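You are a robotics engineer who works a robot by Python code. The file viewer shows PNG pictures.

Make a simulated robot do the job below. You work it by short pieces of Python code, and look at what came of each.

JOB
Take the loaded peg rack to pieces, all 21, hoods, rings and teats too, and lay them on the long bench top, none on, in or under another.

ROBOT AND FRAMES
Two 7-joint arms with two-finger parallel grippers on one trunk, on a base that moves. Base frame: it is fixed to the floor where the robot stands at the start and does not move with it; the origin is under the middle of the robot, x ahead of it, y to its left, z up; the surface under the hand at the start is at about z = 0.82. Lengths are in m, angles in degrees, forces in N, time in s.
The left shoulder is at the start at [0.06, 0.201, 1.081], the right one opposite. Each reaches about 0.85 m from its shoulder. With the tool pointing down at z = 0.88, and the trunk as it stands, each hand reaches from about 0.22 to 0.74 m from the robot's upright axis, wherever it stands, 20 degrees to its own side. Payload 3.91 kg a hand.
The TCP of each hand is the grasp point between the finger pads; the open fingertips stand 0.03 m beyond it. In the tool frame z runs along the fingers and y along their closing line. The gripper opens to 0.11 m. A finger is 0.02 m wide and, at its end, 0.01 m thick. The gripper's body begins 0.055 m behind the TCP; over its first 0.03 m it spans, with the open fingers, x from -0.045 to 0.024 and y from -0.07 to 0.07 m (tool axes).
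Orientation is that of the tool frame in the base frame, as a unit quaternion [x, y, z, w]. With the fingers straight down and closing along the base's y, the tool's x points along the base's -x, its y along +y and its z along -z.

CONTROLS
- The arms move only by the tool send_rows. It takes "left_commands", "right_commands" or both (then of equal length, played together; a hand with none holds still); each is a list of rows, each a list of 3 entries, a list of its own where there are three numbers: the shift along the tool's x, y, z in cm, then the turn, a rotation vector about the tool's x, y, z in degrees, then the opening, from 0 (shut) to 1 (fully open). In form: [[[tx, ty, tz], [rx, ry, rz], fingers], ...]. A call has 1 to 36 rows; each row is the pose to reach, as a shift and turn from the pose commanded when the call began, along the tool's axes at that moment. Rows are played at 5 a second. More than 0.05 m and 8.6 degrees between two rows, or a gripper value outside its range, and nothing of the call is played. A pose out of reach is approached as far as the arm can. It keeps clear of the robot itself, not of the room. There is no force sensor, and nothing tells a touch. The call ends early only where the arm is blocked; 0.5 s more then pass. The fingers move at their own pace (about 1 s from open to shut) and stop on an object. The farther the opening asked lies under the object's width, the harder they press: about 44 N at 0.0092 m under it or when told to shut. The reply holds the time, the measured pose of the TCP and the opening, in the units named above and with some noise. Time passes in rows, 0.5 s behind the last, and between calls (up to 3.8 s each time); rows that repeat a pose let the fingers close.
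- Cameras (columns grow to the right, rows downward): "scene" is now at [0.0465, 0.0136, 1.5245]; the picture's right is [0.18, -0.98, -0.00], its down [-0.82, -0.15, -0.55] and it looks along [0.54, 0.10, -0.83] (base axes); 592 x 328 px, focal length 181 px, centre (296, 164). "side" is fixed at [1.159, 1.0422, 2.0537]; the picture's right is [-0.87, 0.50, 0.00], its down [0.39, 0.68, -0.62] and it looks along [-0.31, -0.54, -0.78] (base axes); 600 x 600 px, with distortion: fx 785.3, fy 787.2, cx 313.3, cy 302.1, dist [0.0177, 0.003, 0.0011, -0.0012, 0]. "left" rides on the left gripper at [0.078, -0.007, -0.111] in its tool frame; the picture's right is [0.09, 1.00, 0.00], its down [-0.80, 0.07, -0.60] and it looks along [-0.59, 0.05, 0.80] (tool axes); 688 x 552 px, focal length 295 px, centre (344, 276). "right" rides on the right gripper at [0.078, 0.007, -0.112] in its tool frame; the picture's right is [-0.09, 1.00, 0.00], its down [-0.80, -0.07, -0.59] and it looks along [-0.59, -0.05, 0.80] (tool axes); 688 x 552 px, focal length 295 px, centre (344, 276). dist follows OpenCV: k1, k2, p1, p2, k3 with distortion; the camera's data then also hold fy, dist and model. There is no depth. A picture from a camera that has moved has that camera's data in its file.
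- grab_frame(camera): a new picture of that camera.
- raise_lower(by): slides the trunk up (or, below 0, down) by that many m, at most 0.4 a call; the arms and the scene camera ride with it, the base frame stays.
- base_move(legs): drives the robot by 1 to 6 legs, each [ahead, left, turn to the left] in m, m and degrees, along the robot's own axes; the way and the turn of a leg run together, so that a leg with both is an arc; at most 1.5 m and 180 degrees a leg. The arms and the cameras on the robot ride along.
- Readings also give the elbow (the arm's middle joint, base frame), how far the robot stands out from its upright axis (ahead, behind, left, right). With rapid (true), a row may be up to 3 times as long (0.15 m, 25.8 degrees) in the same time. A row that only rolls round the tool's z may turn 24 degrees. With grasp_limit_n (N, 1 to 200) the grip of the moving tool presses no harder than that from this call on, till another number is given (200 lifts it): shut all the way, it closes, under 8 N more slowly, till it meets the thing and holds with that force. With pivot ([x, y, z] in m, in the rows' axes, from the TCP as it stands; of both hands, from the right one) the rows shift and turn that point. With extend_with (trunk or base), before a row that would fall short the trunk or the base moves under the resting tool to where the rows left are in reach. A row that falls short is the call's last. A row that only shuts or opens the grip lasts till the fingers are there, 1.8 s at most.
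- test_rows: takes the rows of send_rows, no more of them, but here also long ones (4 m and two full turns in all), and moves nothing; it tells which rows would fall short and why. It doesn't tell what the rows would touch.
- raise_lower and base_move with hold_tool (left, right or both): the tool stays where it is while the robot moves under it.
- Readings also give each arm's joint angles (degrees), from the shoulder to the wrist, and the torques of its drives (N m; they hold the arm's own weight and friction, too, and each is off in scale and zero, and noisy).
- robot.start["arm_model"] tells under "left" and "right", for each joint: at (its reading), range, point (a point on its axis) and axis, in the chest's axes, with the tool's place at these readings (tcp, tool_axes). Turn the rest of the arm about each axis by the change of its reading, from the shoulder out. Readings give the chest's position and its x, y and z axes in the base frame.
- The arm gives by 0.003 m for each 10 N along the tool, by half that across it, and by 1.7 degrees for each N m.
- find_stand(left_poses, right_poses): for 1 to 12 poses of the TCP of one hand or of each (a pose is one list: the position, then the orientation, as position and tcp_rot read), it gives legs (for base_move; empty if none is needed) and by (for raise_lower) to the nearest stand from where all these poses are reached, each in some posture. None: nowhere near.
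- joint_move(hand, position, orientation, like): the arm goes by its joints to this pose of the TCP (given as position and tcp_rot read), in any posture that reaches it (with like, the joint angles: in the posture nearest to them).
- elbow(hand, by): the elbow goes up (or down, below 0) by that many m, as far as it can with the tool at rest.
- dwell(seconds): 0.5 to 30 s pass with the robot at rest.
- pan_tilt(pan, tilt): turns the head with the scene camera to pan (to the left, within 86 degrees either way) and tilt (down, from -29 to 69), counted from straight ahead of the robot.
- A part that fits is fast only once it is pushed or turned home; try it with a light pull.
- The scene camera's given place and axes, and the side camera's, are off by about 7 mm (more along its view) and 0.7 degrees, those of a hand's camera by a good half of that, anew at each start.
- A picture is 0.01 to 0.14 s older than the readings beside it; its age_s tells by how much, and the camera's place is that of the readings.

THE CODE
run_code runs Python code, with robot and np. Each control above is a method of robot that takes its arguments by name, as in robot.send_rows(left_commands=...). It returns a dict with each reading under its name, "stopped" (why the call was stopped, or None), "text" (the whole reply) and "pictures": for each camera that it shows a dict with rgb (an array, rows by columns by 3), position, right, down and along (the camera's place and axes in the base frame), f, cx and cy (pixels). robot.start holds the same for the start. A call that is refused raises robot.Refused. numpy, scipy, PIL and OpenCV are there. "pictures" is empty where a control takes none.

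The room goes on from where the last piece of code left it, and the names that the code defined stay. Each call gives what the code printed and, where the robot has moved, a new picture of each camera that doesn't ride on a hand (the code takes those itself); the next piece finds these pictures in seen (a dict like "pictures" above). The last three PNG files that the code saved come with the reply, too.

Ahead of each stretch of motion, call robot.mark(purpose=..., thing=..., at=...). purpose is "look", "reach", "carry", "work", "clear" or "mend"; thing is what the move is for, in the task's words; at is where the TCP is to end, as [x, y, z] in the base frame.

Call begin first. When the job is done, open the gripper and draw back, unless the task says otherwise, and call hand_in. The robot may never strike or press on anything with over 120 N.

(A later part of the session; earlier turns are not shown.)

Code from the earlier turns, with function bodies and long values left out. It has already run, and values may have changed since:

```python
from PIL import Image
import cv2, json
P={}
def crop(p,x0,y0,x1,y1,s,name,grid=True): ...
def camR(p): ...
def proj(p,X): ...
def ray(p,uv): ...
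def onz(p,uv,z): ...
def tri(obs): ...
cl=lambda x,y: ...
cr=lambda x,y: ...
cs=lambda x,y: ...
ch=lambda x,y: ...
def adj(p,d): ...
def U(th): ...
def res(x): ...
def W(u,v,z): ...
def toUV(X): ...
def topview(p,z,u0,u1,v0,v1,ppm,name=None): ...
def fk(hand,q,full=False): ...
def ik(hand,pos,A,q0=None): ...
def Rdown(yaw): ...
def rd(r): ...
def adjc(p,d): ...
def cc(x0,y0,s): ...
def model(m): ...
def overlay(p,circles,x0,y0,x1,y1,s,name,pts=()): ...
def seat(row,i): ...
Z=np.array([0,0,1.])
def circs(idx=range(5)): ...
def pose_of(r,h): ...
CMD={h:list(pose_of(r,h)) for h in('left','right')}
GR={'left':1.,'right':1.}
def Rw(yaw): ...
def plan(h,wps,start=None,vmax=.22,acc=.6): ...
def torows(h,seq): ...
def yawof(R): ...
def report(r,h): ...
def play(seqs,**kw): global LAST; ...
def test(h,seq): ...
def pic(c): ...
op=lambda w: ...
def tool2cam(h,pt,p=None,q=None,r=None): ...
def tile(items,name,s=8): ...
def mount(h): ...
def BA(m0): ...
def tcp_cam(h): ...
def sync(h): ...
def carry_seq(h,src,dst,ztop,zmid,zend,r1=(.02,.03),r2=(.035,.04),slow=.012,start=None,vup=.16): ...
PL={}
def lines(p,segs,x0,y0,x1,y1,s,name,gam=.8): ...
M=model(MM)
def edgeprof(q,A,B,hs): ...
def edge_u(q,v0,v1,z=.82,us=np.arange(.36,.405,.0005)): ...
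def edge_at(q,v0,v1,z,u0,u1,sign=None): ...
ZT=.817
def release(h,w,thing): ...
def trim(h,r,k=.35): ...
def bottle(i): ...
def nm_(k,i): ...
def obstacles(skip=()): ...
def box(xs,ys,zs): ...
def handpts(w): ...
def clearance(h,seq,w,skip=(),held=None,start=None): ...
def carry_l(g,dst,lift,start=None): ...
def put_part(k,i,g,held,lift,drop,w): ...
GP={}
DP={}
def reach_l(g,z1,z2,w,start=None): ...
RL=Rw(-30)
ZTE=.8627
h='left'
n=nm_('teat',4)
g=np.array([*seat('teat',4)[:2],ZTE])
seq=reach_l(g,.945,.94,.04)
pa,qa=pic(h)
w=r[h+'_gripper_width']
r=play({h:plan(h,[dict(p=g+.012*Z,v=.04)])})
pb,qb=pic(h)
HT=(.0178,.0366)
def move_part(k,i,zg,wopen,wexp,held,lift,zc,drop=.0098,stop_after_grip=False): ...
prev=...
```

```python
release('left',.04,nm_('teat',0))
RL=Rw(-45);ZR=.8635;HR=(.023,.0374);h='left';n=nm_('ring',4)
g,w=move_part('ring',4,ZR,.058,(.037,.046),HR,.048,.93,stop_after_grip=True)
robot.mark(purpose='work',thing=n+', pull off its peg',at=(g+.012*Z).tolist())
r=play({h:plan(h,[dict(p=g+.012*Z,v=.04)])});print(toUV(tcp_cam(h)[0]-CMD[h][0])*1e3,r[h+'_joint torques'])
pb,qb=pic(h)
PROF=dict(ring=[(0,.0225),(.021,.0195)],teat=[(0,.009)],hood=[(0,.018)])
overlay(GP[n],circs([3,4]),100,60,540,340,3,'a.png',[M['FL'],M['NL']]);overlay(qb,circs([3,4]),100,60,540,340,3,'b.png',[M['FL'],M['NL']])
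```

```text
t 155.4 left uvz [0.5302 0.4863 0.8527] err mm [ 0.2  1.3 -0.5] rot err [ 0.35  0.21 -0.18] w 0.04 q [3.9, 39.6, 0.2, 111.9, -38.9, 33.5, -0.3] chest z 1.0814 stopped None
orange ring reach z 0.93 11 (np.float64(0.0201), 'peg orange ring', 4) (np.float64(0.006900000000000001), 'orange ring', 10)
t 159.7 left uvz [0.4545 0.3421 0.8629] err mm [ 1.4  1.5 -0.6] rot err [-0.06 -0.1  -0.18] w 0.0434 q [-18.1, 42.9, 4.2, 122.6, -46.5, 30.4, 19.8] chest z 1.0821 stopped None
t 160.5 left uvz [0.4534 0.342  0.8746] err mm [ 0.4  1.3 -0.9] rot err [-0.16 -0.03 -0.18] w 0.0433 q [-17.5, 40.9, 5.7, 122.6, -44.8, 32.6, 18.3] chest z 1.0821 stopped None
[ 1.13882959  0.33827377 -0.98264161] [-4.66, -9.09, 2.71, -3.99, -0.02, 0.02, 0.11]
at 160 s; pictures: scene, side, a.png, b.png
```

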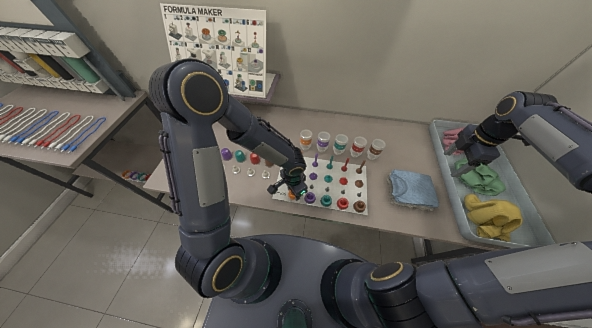

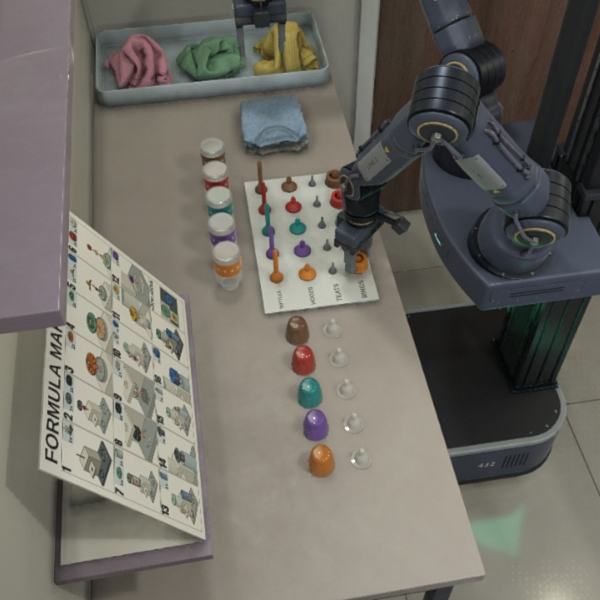

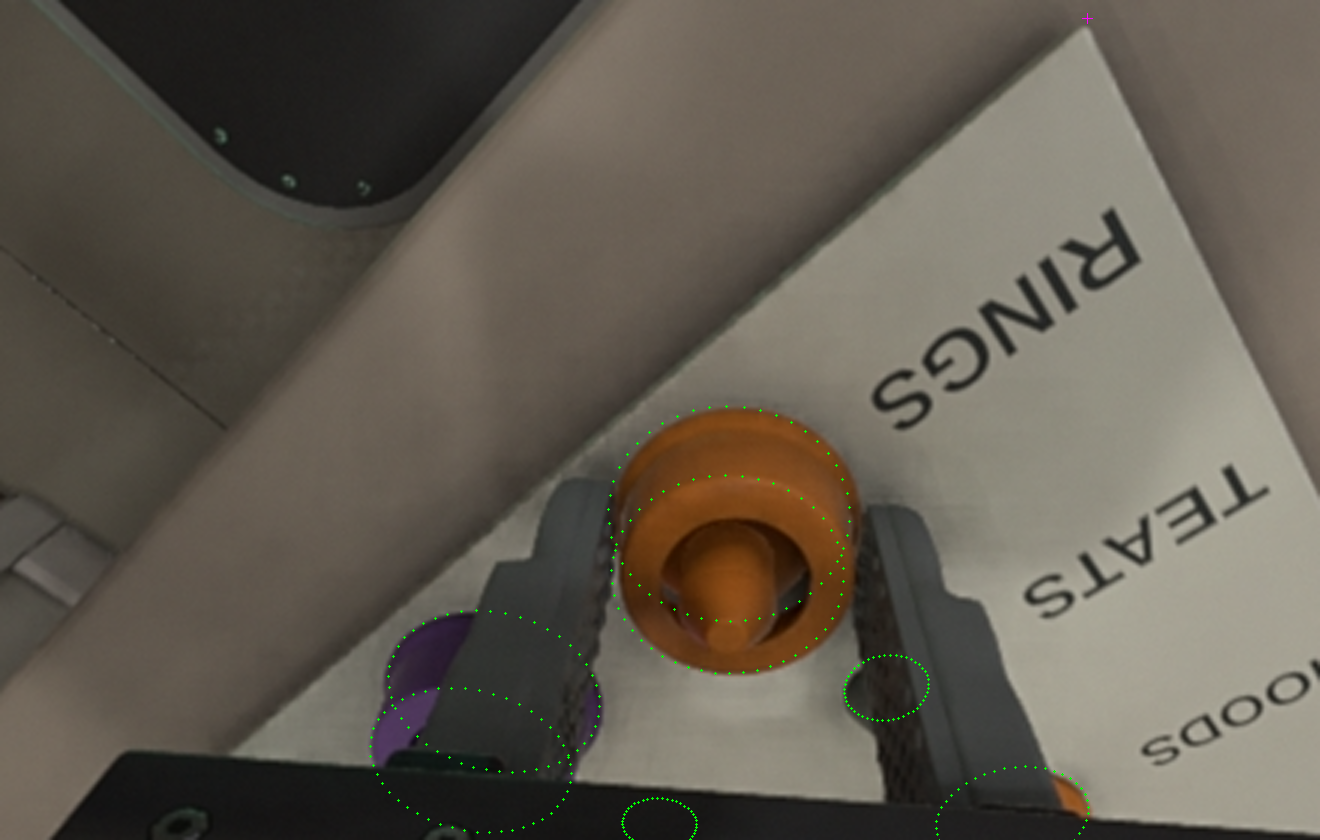

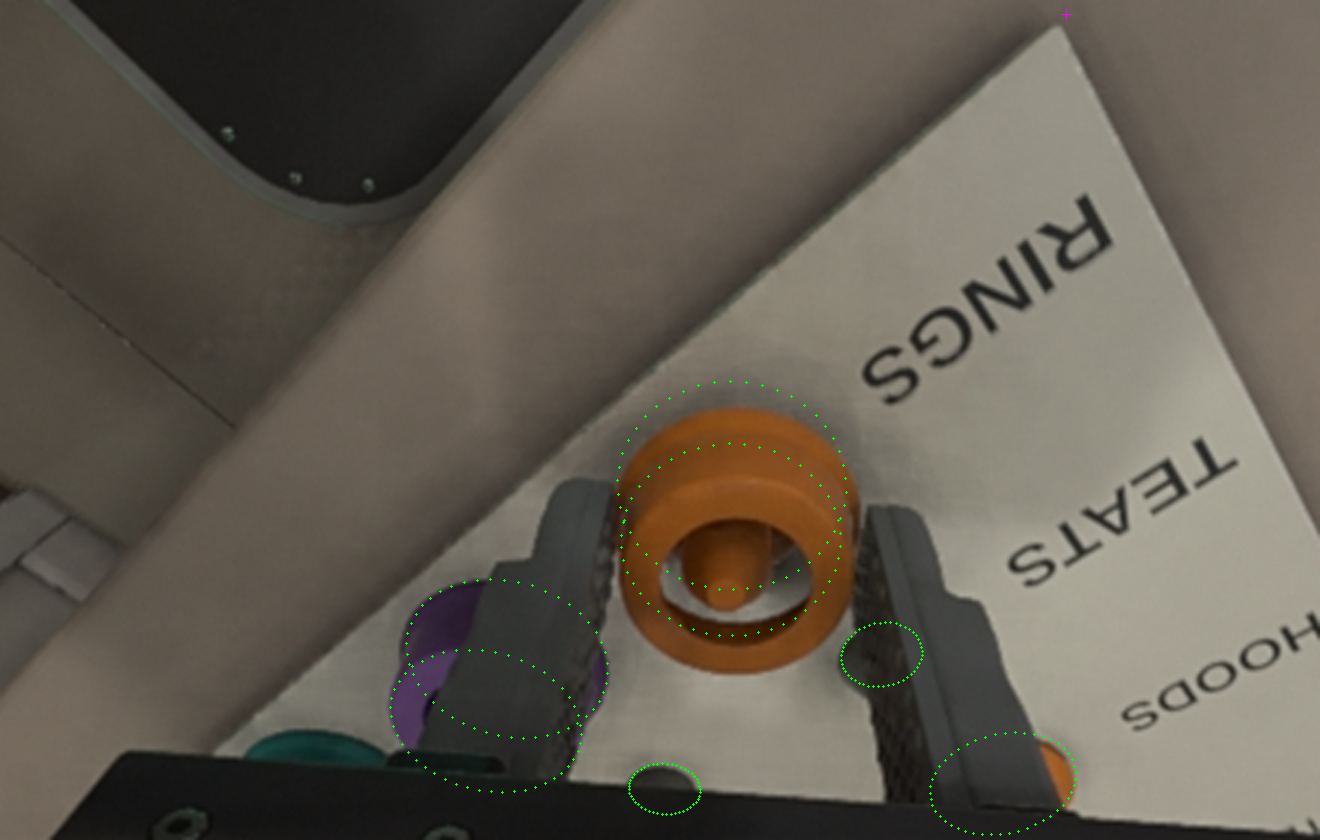

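```python
put_part('ring',4,g,HR,.048,.0096,w)
prev=n
for i in (3,2):
    release('left',.058,prev);move_part('ring',i,ZR,.058,(.04,.046),HR,.048,.925,drop=.0096);prev=nm_('ring',i)
overlay(GP[prev],circs([0,1,2]),100,0,688,340,2,'a.png');crop(DP[prev],0,0,688,340,2,'b.png')
```

```text
orange ring lift 0.048 16 (np.float64(0.018699999999999998), 'purple ring', 0)
t 163.9 left uvz [0.4605 0.7674 0.8551] err mm [0.5 2.4 1.2] rot err [-0.06 -0.1  -0.18] w 0.0434 q [44.3, 31.3, -0.1, 99.8, -23.9, 36.8, -71.8] chest z 1.0798 stopped None
   torques [-4.07, -10.57, 1.28, -4.34, -0.16, -0.24, 0.23]
t 165.3 left uvz [0.4597 0.7649 0.8544] err mm [-0.3 -0.1  0.5] rot err [-0.16 -0.03 -0.18] w 0.058 q [44.1, 31.4, -0.2, 100.1, -24.1, 36.5, -71.5] chest z 1.0797 stopped None
purple ring reach z 0.925 17 (np.float64(0.0209), 'peg purple ring', 10) (np.float64(0.006900000000000001), 'purple ring', 16)
t 171.1 left uvz [0.4541 0.2745 0.8639] err mm [1.  0.  0.4] rot err [ 0.19  0.29 -0.11] w 0.0429 q [-26.0, 48.6, 6.6, 116.2, -42.3, 33.8, 24.9] chest z 1.0803 stopped None
purple ring lift 0.048 16 (np.float64(0.0166), 'peg teat of the purple column', 0)
t 174.7 left uvz [0.46   0.6957 0.8564] err mm [0.  0.7 2.5] rot err [-0.1   0.06 -0.27] w 0.0429 q [37.9, 28.9, 1.0, 110.3, -31.5, 32.3, -56.6] chest z 1.081 stopped None
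   torques [-3.56, -9.29, 1.69, -3.68, -0.05, -0.12, 0.16]
t 175.7 left uvz [0.4601 0.6965 0.8531] err mm [ 0.1  1.5 -0.8] rot err [-0.03  0.16 -0.27] w 0.0582 q [37.7, 29.2, 0.8, 110.3, -31.8, 32.0, -56.4] chest z 1.0808 stopped None
teal ring reach z 0.925 17 (np.float64(0.0208), 'peg teal ring', 10) (np.float64(0.006900000000000001), 'teal ring', 16)
t 181.0 left uvz [0.4543 0.2095 0.8641] err mm [1.2 1.2 0.6] rot err [ 0.12  0.19 -0.02] w 0.0432 q [-32.2, 54.8, 9.6, 107.6, -39.7, 38.3, 29.4] chest z 1.0811 stopped None
teal ring lift 0.048 16 (np.float64(0.0165), 'peg teat of the teal column', 0)
t 184.5 left uvz [0.4597 0.6269 0.8552] err mm [-0.3  1.9  1.3] rot err [ 0.06  0.1  -0.11] w 0.0431 q [27.8, 28.6, -0.2, 118.3, -38.5, 29.0, -39.8] chest z 1.08 stopped None
   torques [-3.87, -8.02, 2.35, -3.81, 0.03, -0.28, 0.1]
at 185 s; pictures: scene, side, a.png, b.png
```

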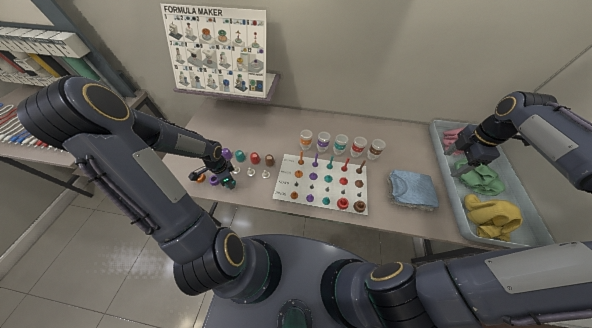

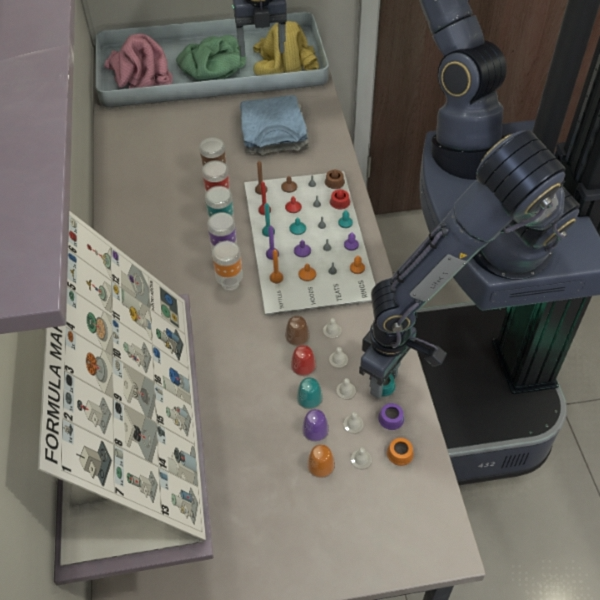

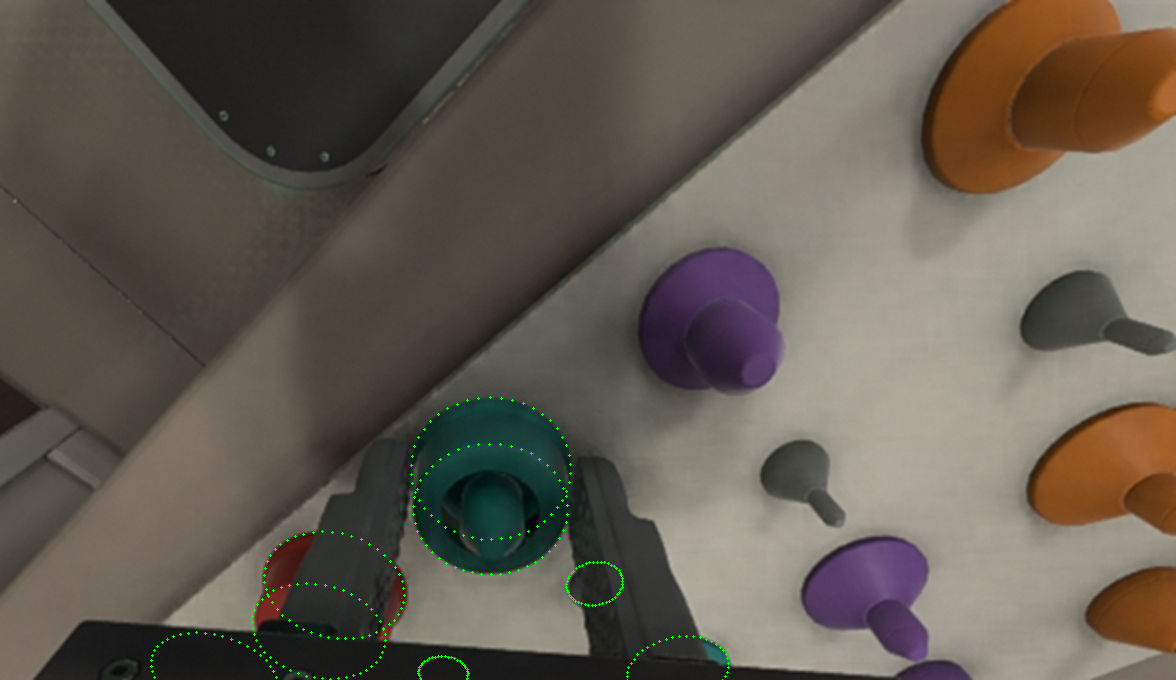

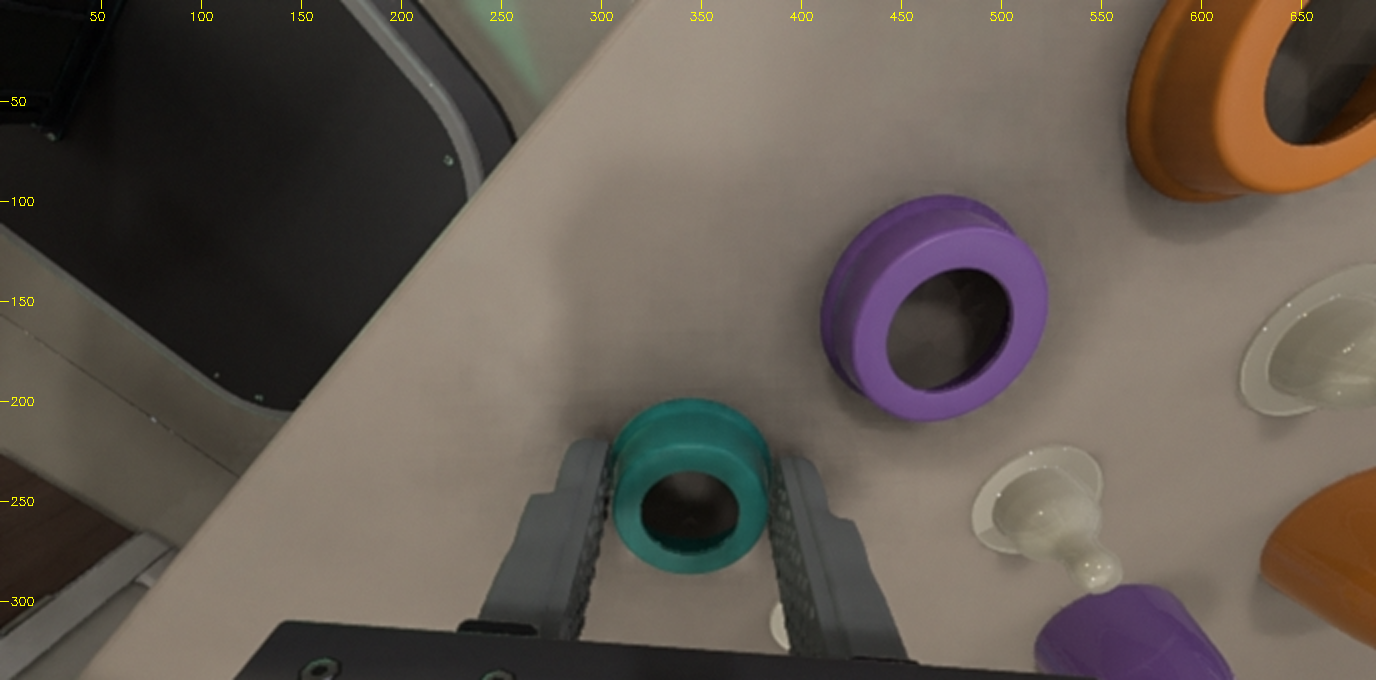

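```python
for i in (1,0):
    release('left',.058,prev);move_part('ring',i,ZR,.058,(.04,.046),HR,.048,.925,drop=.0096);prev=nm_('ring',i)
h='left';p0=CMD[h][0];park=W(.43,.53,1.06)
seq=[(p0,RL,op(.06))]+plan(h,[dict(p=[*p0[:2],.96],r=(.04,.05),v=.18,g=op(.06)),dict(p=park,g=1.)])
test(h,seq);print(clearance(h,seq,.06))
robot.mark(purpose='clear',thing=prev,at=park.tolist())
r=play({h:seq})
sd,qs=pic('side');sc,qc=pic('scene');pl,ql=pic('left')
crop(sd,180,120,440,500,3,'a.png',False);crop(sc,180,110,400,230,6,'b.png',False);crop(pl,0,0,688,340,2,'c.png',False)
```

```text
t 185.4 left uvz [0.4603 0.6271 0.8535] err mm [ 0.3  2.1 -0.4] rot err [ 0.12  0.19 -0.11] w 0.0581 q [27.8, 28.9, -0.3, 118.1, -38.6, 28.9, -39.7] chest z 1.0798 stopped None
red ring reach z 0.925 17 (np.float64(0.0207), 'peg red ring', 10) (np.float64(0.006900000000000001), 'red ring', 16)
t 190.8 left uvz [0.4514 0.1425 0.8656] err mm [-1.6  0.3  2.1] rot err [ 0.1  -0.06 -0.27] w 0.0431 q [-37.2, 61.3, 12.4, 97.0, -37.8, 43.9, 31.9] chest z 1.0813 stopped None
red ring lift 0.048 16 (np.float64(0.0165), 'peg teat of the red column', 0)
t 194.3 left uvz [0.4608 0.556  0.8556] err mm [0.8 1.  1.7] rot err [ 0.1  -0.06 -0.27] w 0.0431 q [16.7, 30.2, -0.4, 123.8, -45.4, 27.2, -21.2] chest z 1.0803 stopped None
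   torques [-3.61, -6.71, 2.24, -3.58, -0.04, -0.62, 0.08]
t 195.3 left uvz [0.4603 0.5557 0.853 ] err mm [ 0.3  0.7 -0.9] rot err [ 0.16  0.03 -0.27] w 0.058 q [16.6, 30.6, -0.6, 123.7, -45.7, 26.9, -20.9] chest z 1.08 stopped None
brown ring reach z 0.925 17 (np.float64(0.0206), 'peg brown ring', 10) (np.float64(0.006900000000000001), 'brown ring', 16)
t 200.5 left uvz [0.4526 0.0767 0.8634] err mm [-0.5  0.7 -0.1] rot err [ 0.13 -0.22 -0.27] w 0.0432 q [-42.1, 68.6, 14.7, 84.0, -35.8, 50.4, 32.8] chest z 1.0809 stopped None
brown ring lift 0.048 16 (np.float64(0.0165), 'peg teat of the brown column', 0)
t 204.0 left uvz [0.4619 0.4864 0.8562] err mm [1.9 1.4 2.3] rot err [-0.12 -0.19 -0.27] w 0.0432 q [6.7, 33.7, 2.3, 126.3, -51.3, 27.6, -2.5] chest z 1.0822 stopped None
   torques [-3.52, -6.29, 2.09, -2.52, 0.03, -0.27, 0.08]
9 rows; every row is in reach
(np.float64(0.0076), 'brown ring', 0)
t 206.6 left uvz [0.4298 0.5324 1.0585] err mm [-0.2  2.4 -1.5] rot err [-0.03  0.16 -0.27] w 0.1098 q [13.0, -2.4, 13.3, 119.7, -21.7, 64.4, -35.2] chest z 1.0819 stopped None
at 207 s; pictures: scene, side, a.png, b.png, c.png
```

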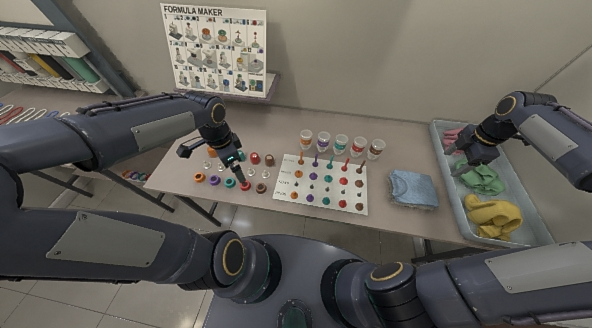

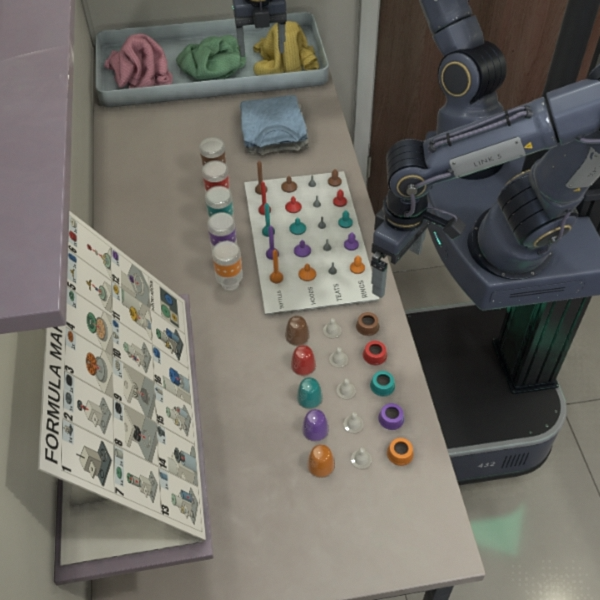

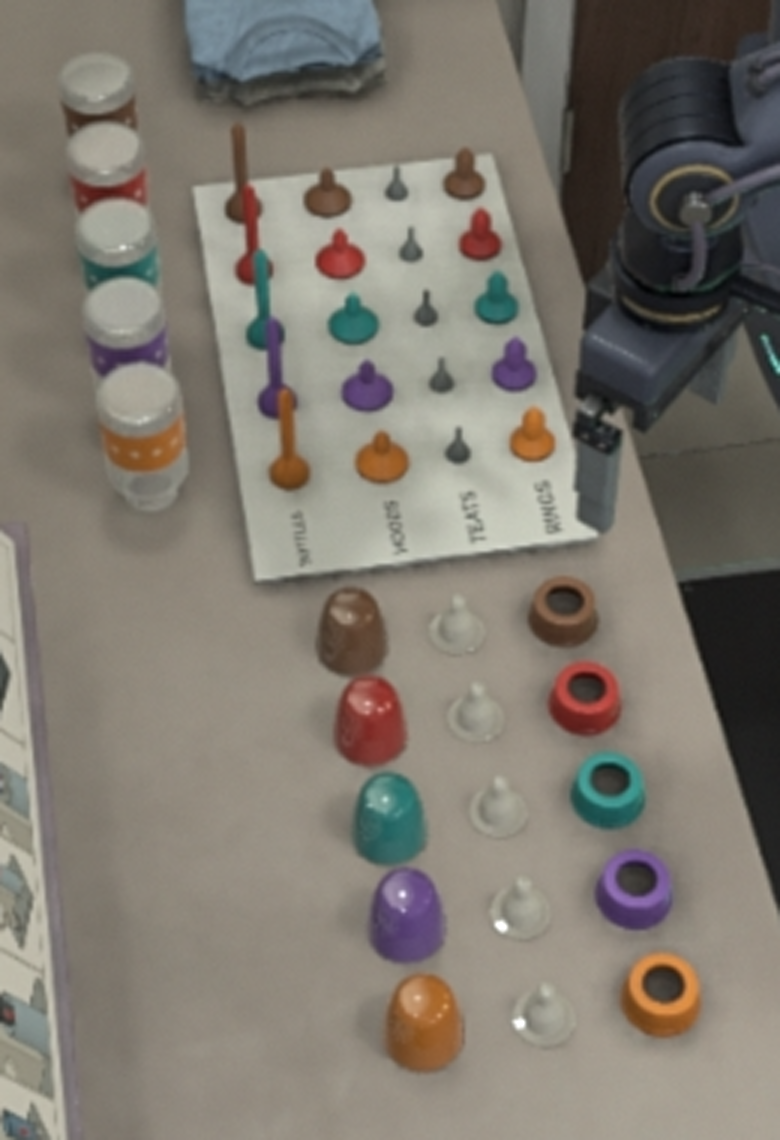

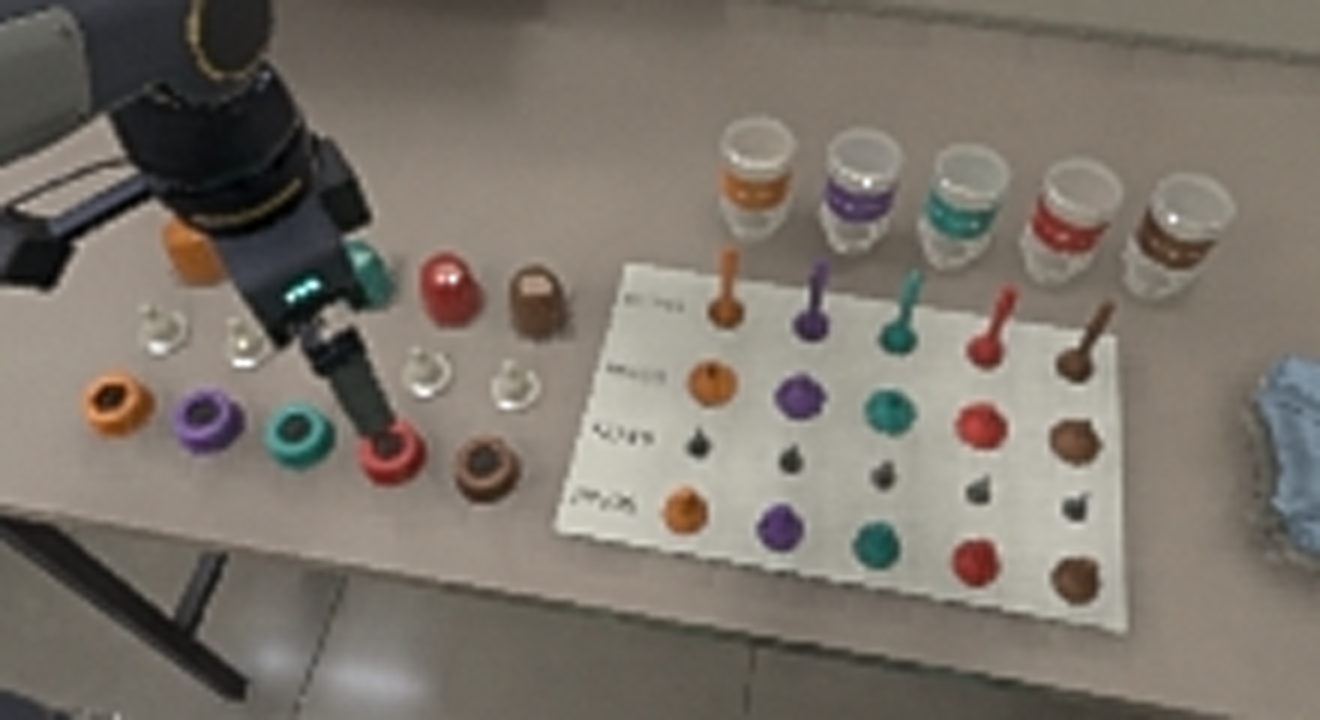

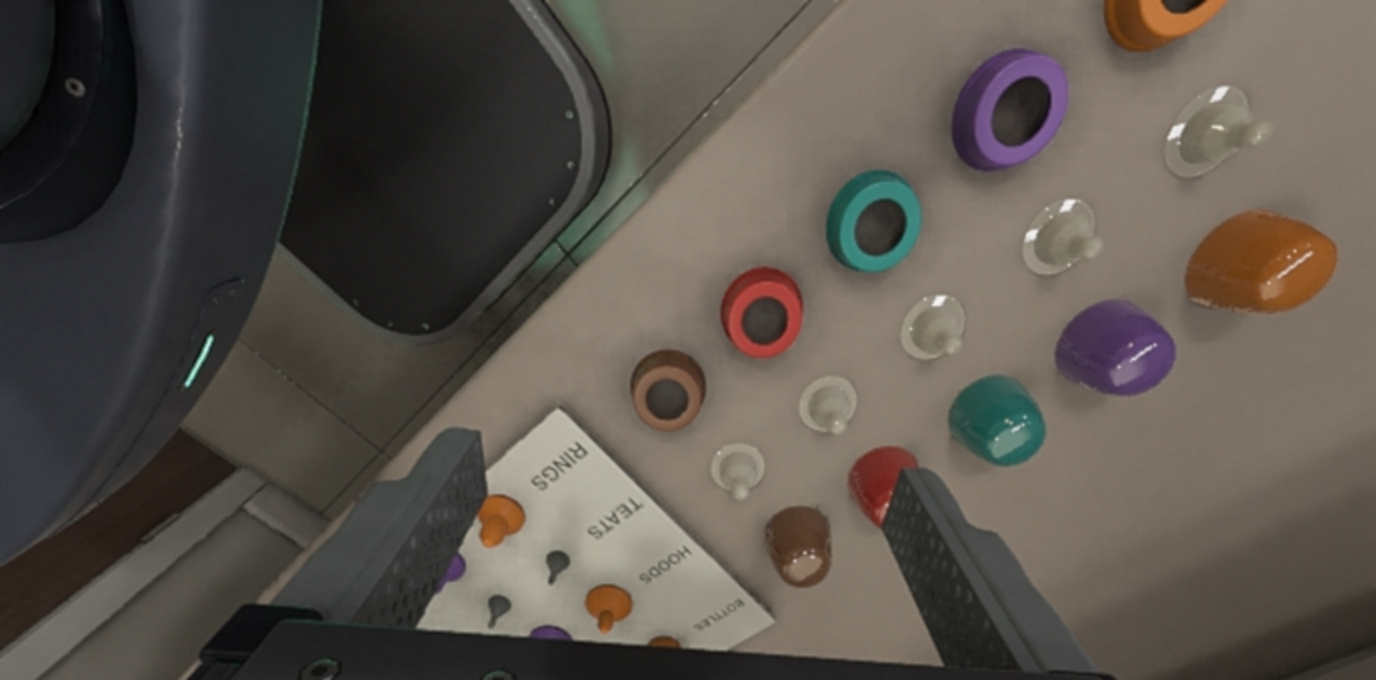

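```python
d=np.abs(cv2.GaussianBlur(sd['rgb'],(3,3),0).astype(int)-cv2.GaussianBlur(P['side']['rgb'],(3,3),0).astype(int)).max(2)
Image.fromarray(np.hstack([P['side']['rgb'],np.repeat(np.clip(d*3,0,255).astype(np.uint8)[...,None],3,2)])).save('a.png')
RAD=dict(hood=.0225,teat=.0175,ring=.0225,bot=.028);items=[(nm_(k,i),PL[nm_(k,i)],RAD[k],k) for k in RAD for i in range(5)]
print(len(items),'least gap',min(np.linalg.norm((a[1]-b[1])[:2])-a[2]-b[2] for j,a in enumerate(items) for b in items[:j]))
lo,hi=toUV(M['NR'])[:2],toUV(M['FL'])[:2]
print('least gap to rack',min(np.linalg.norm(np.maximum(0,np.maximum(lo-toUV(a[1])[:2],toUV(a[1])[:2]-hi)))-a[2] for a in items))
overlay(qs,[(np.array([*a[1][:2],ZT+(.099 if a[3]=='bot' else 0)]),a[2]) for a in items],180,120,440,500,3,'b.png',[M[k] for k in('NR','NL','FR','FL')])
```

```text
20 least gap 0.02399999999999999
least gap to rack 0.0332949877160548
at 207 s; pictures: a.png, b.png
```

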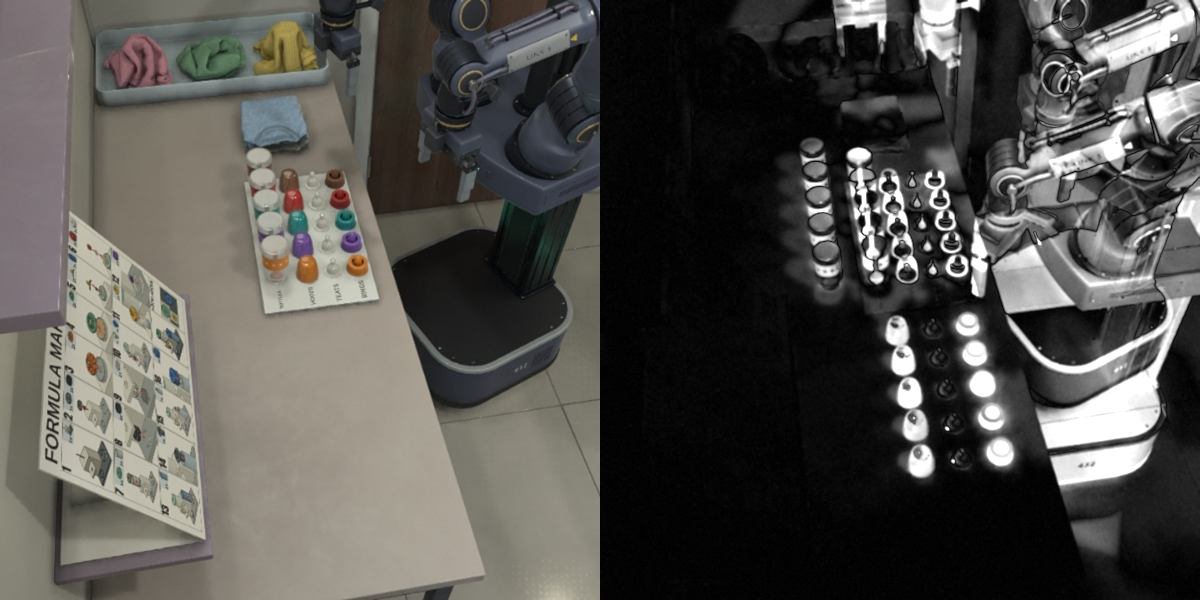

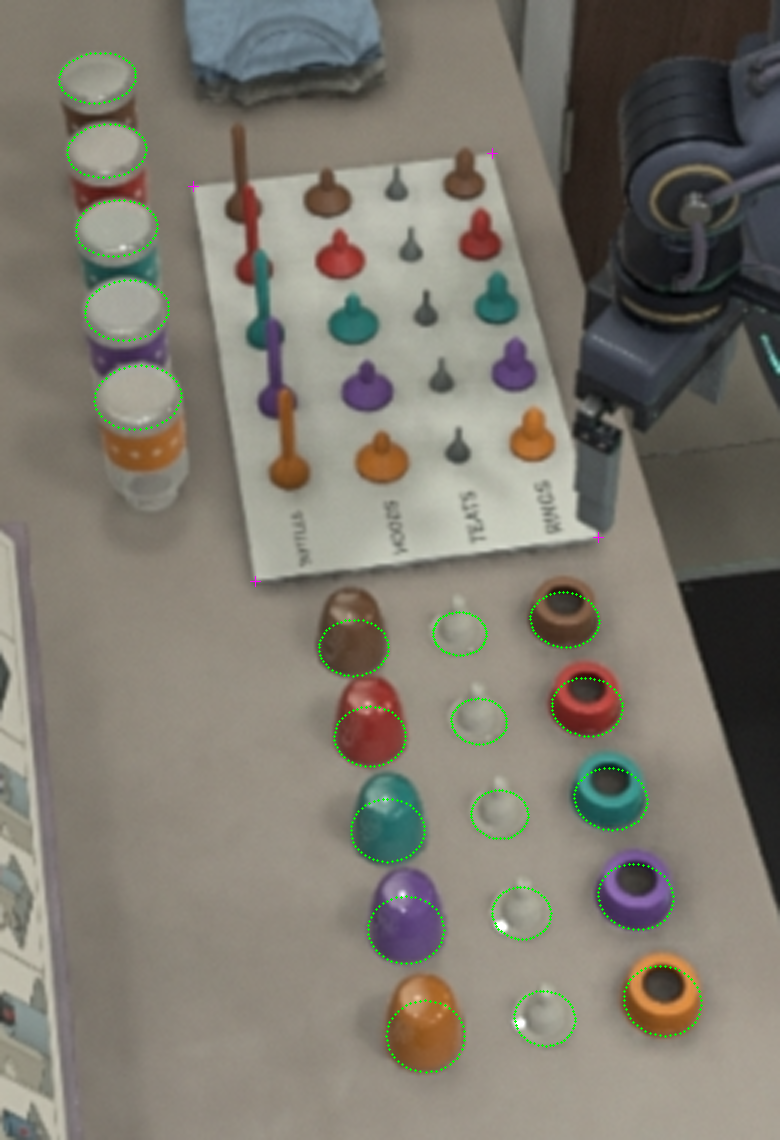

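Request:
hand_in()

```text
Handed in.
```

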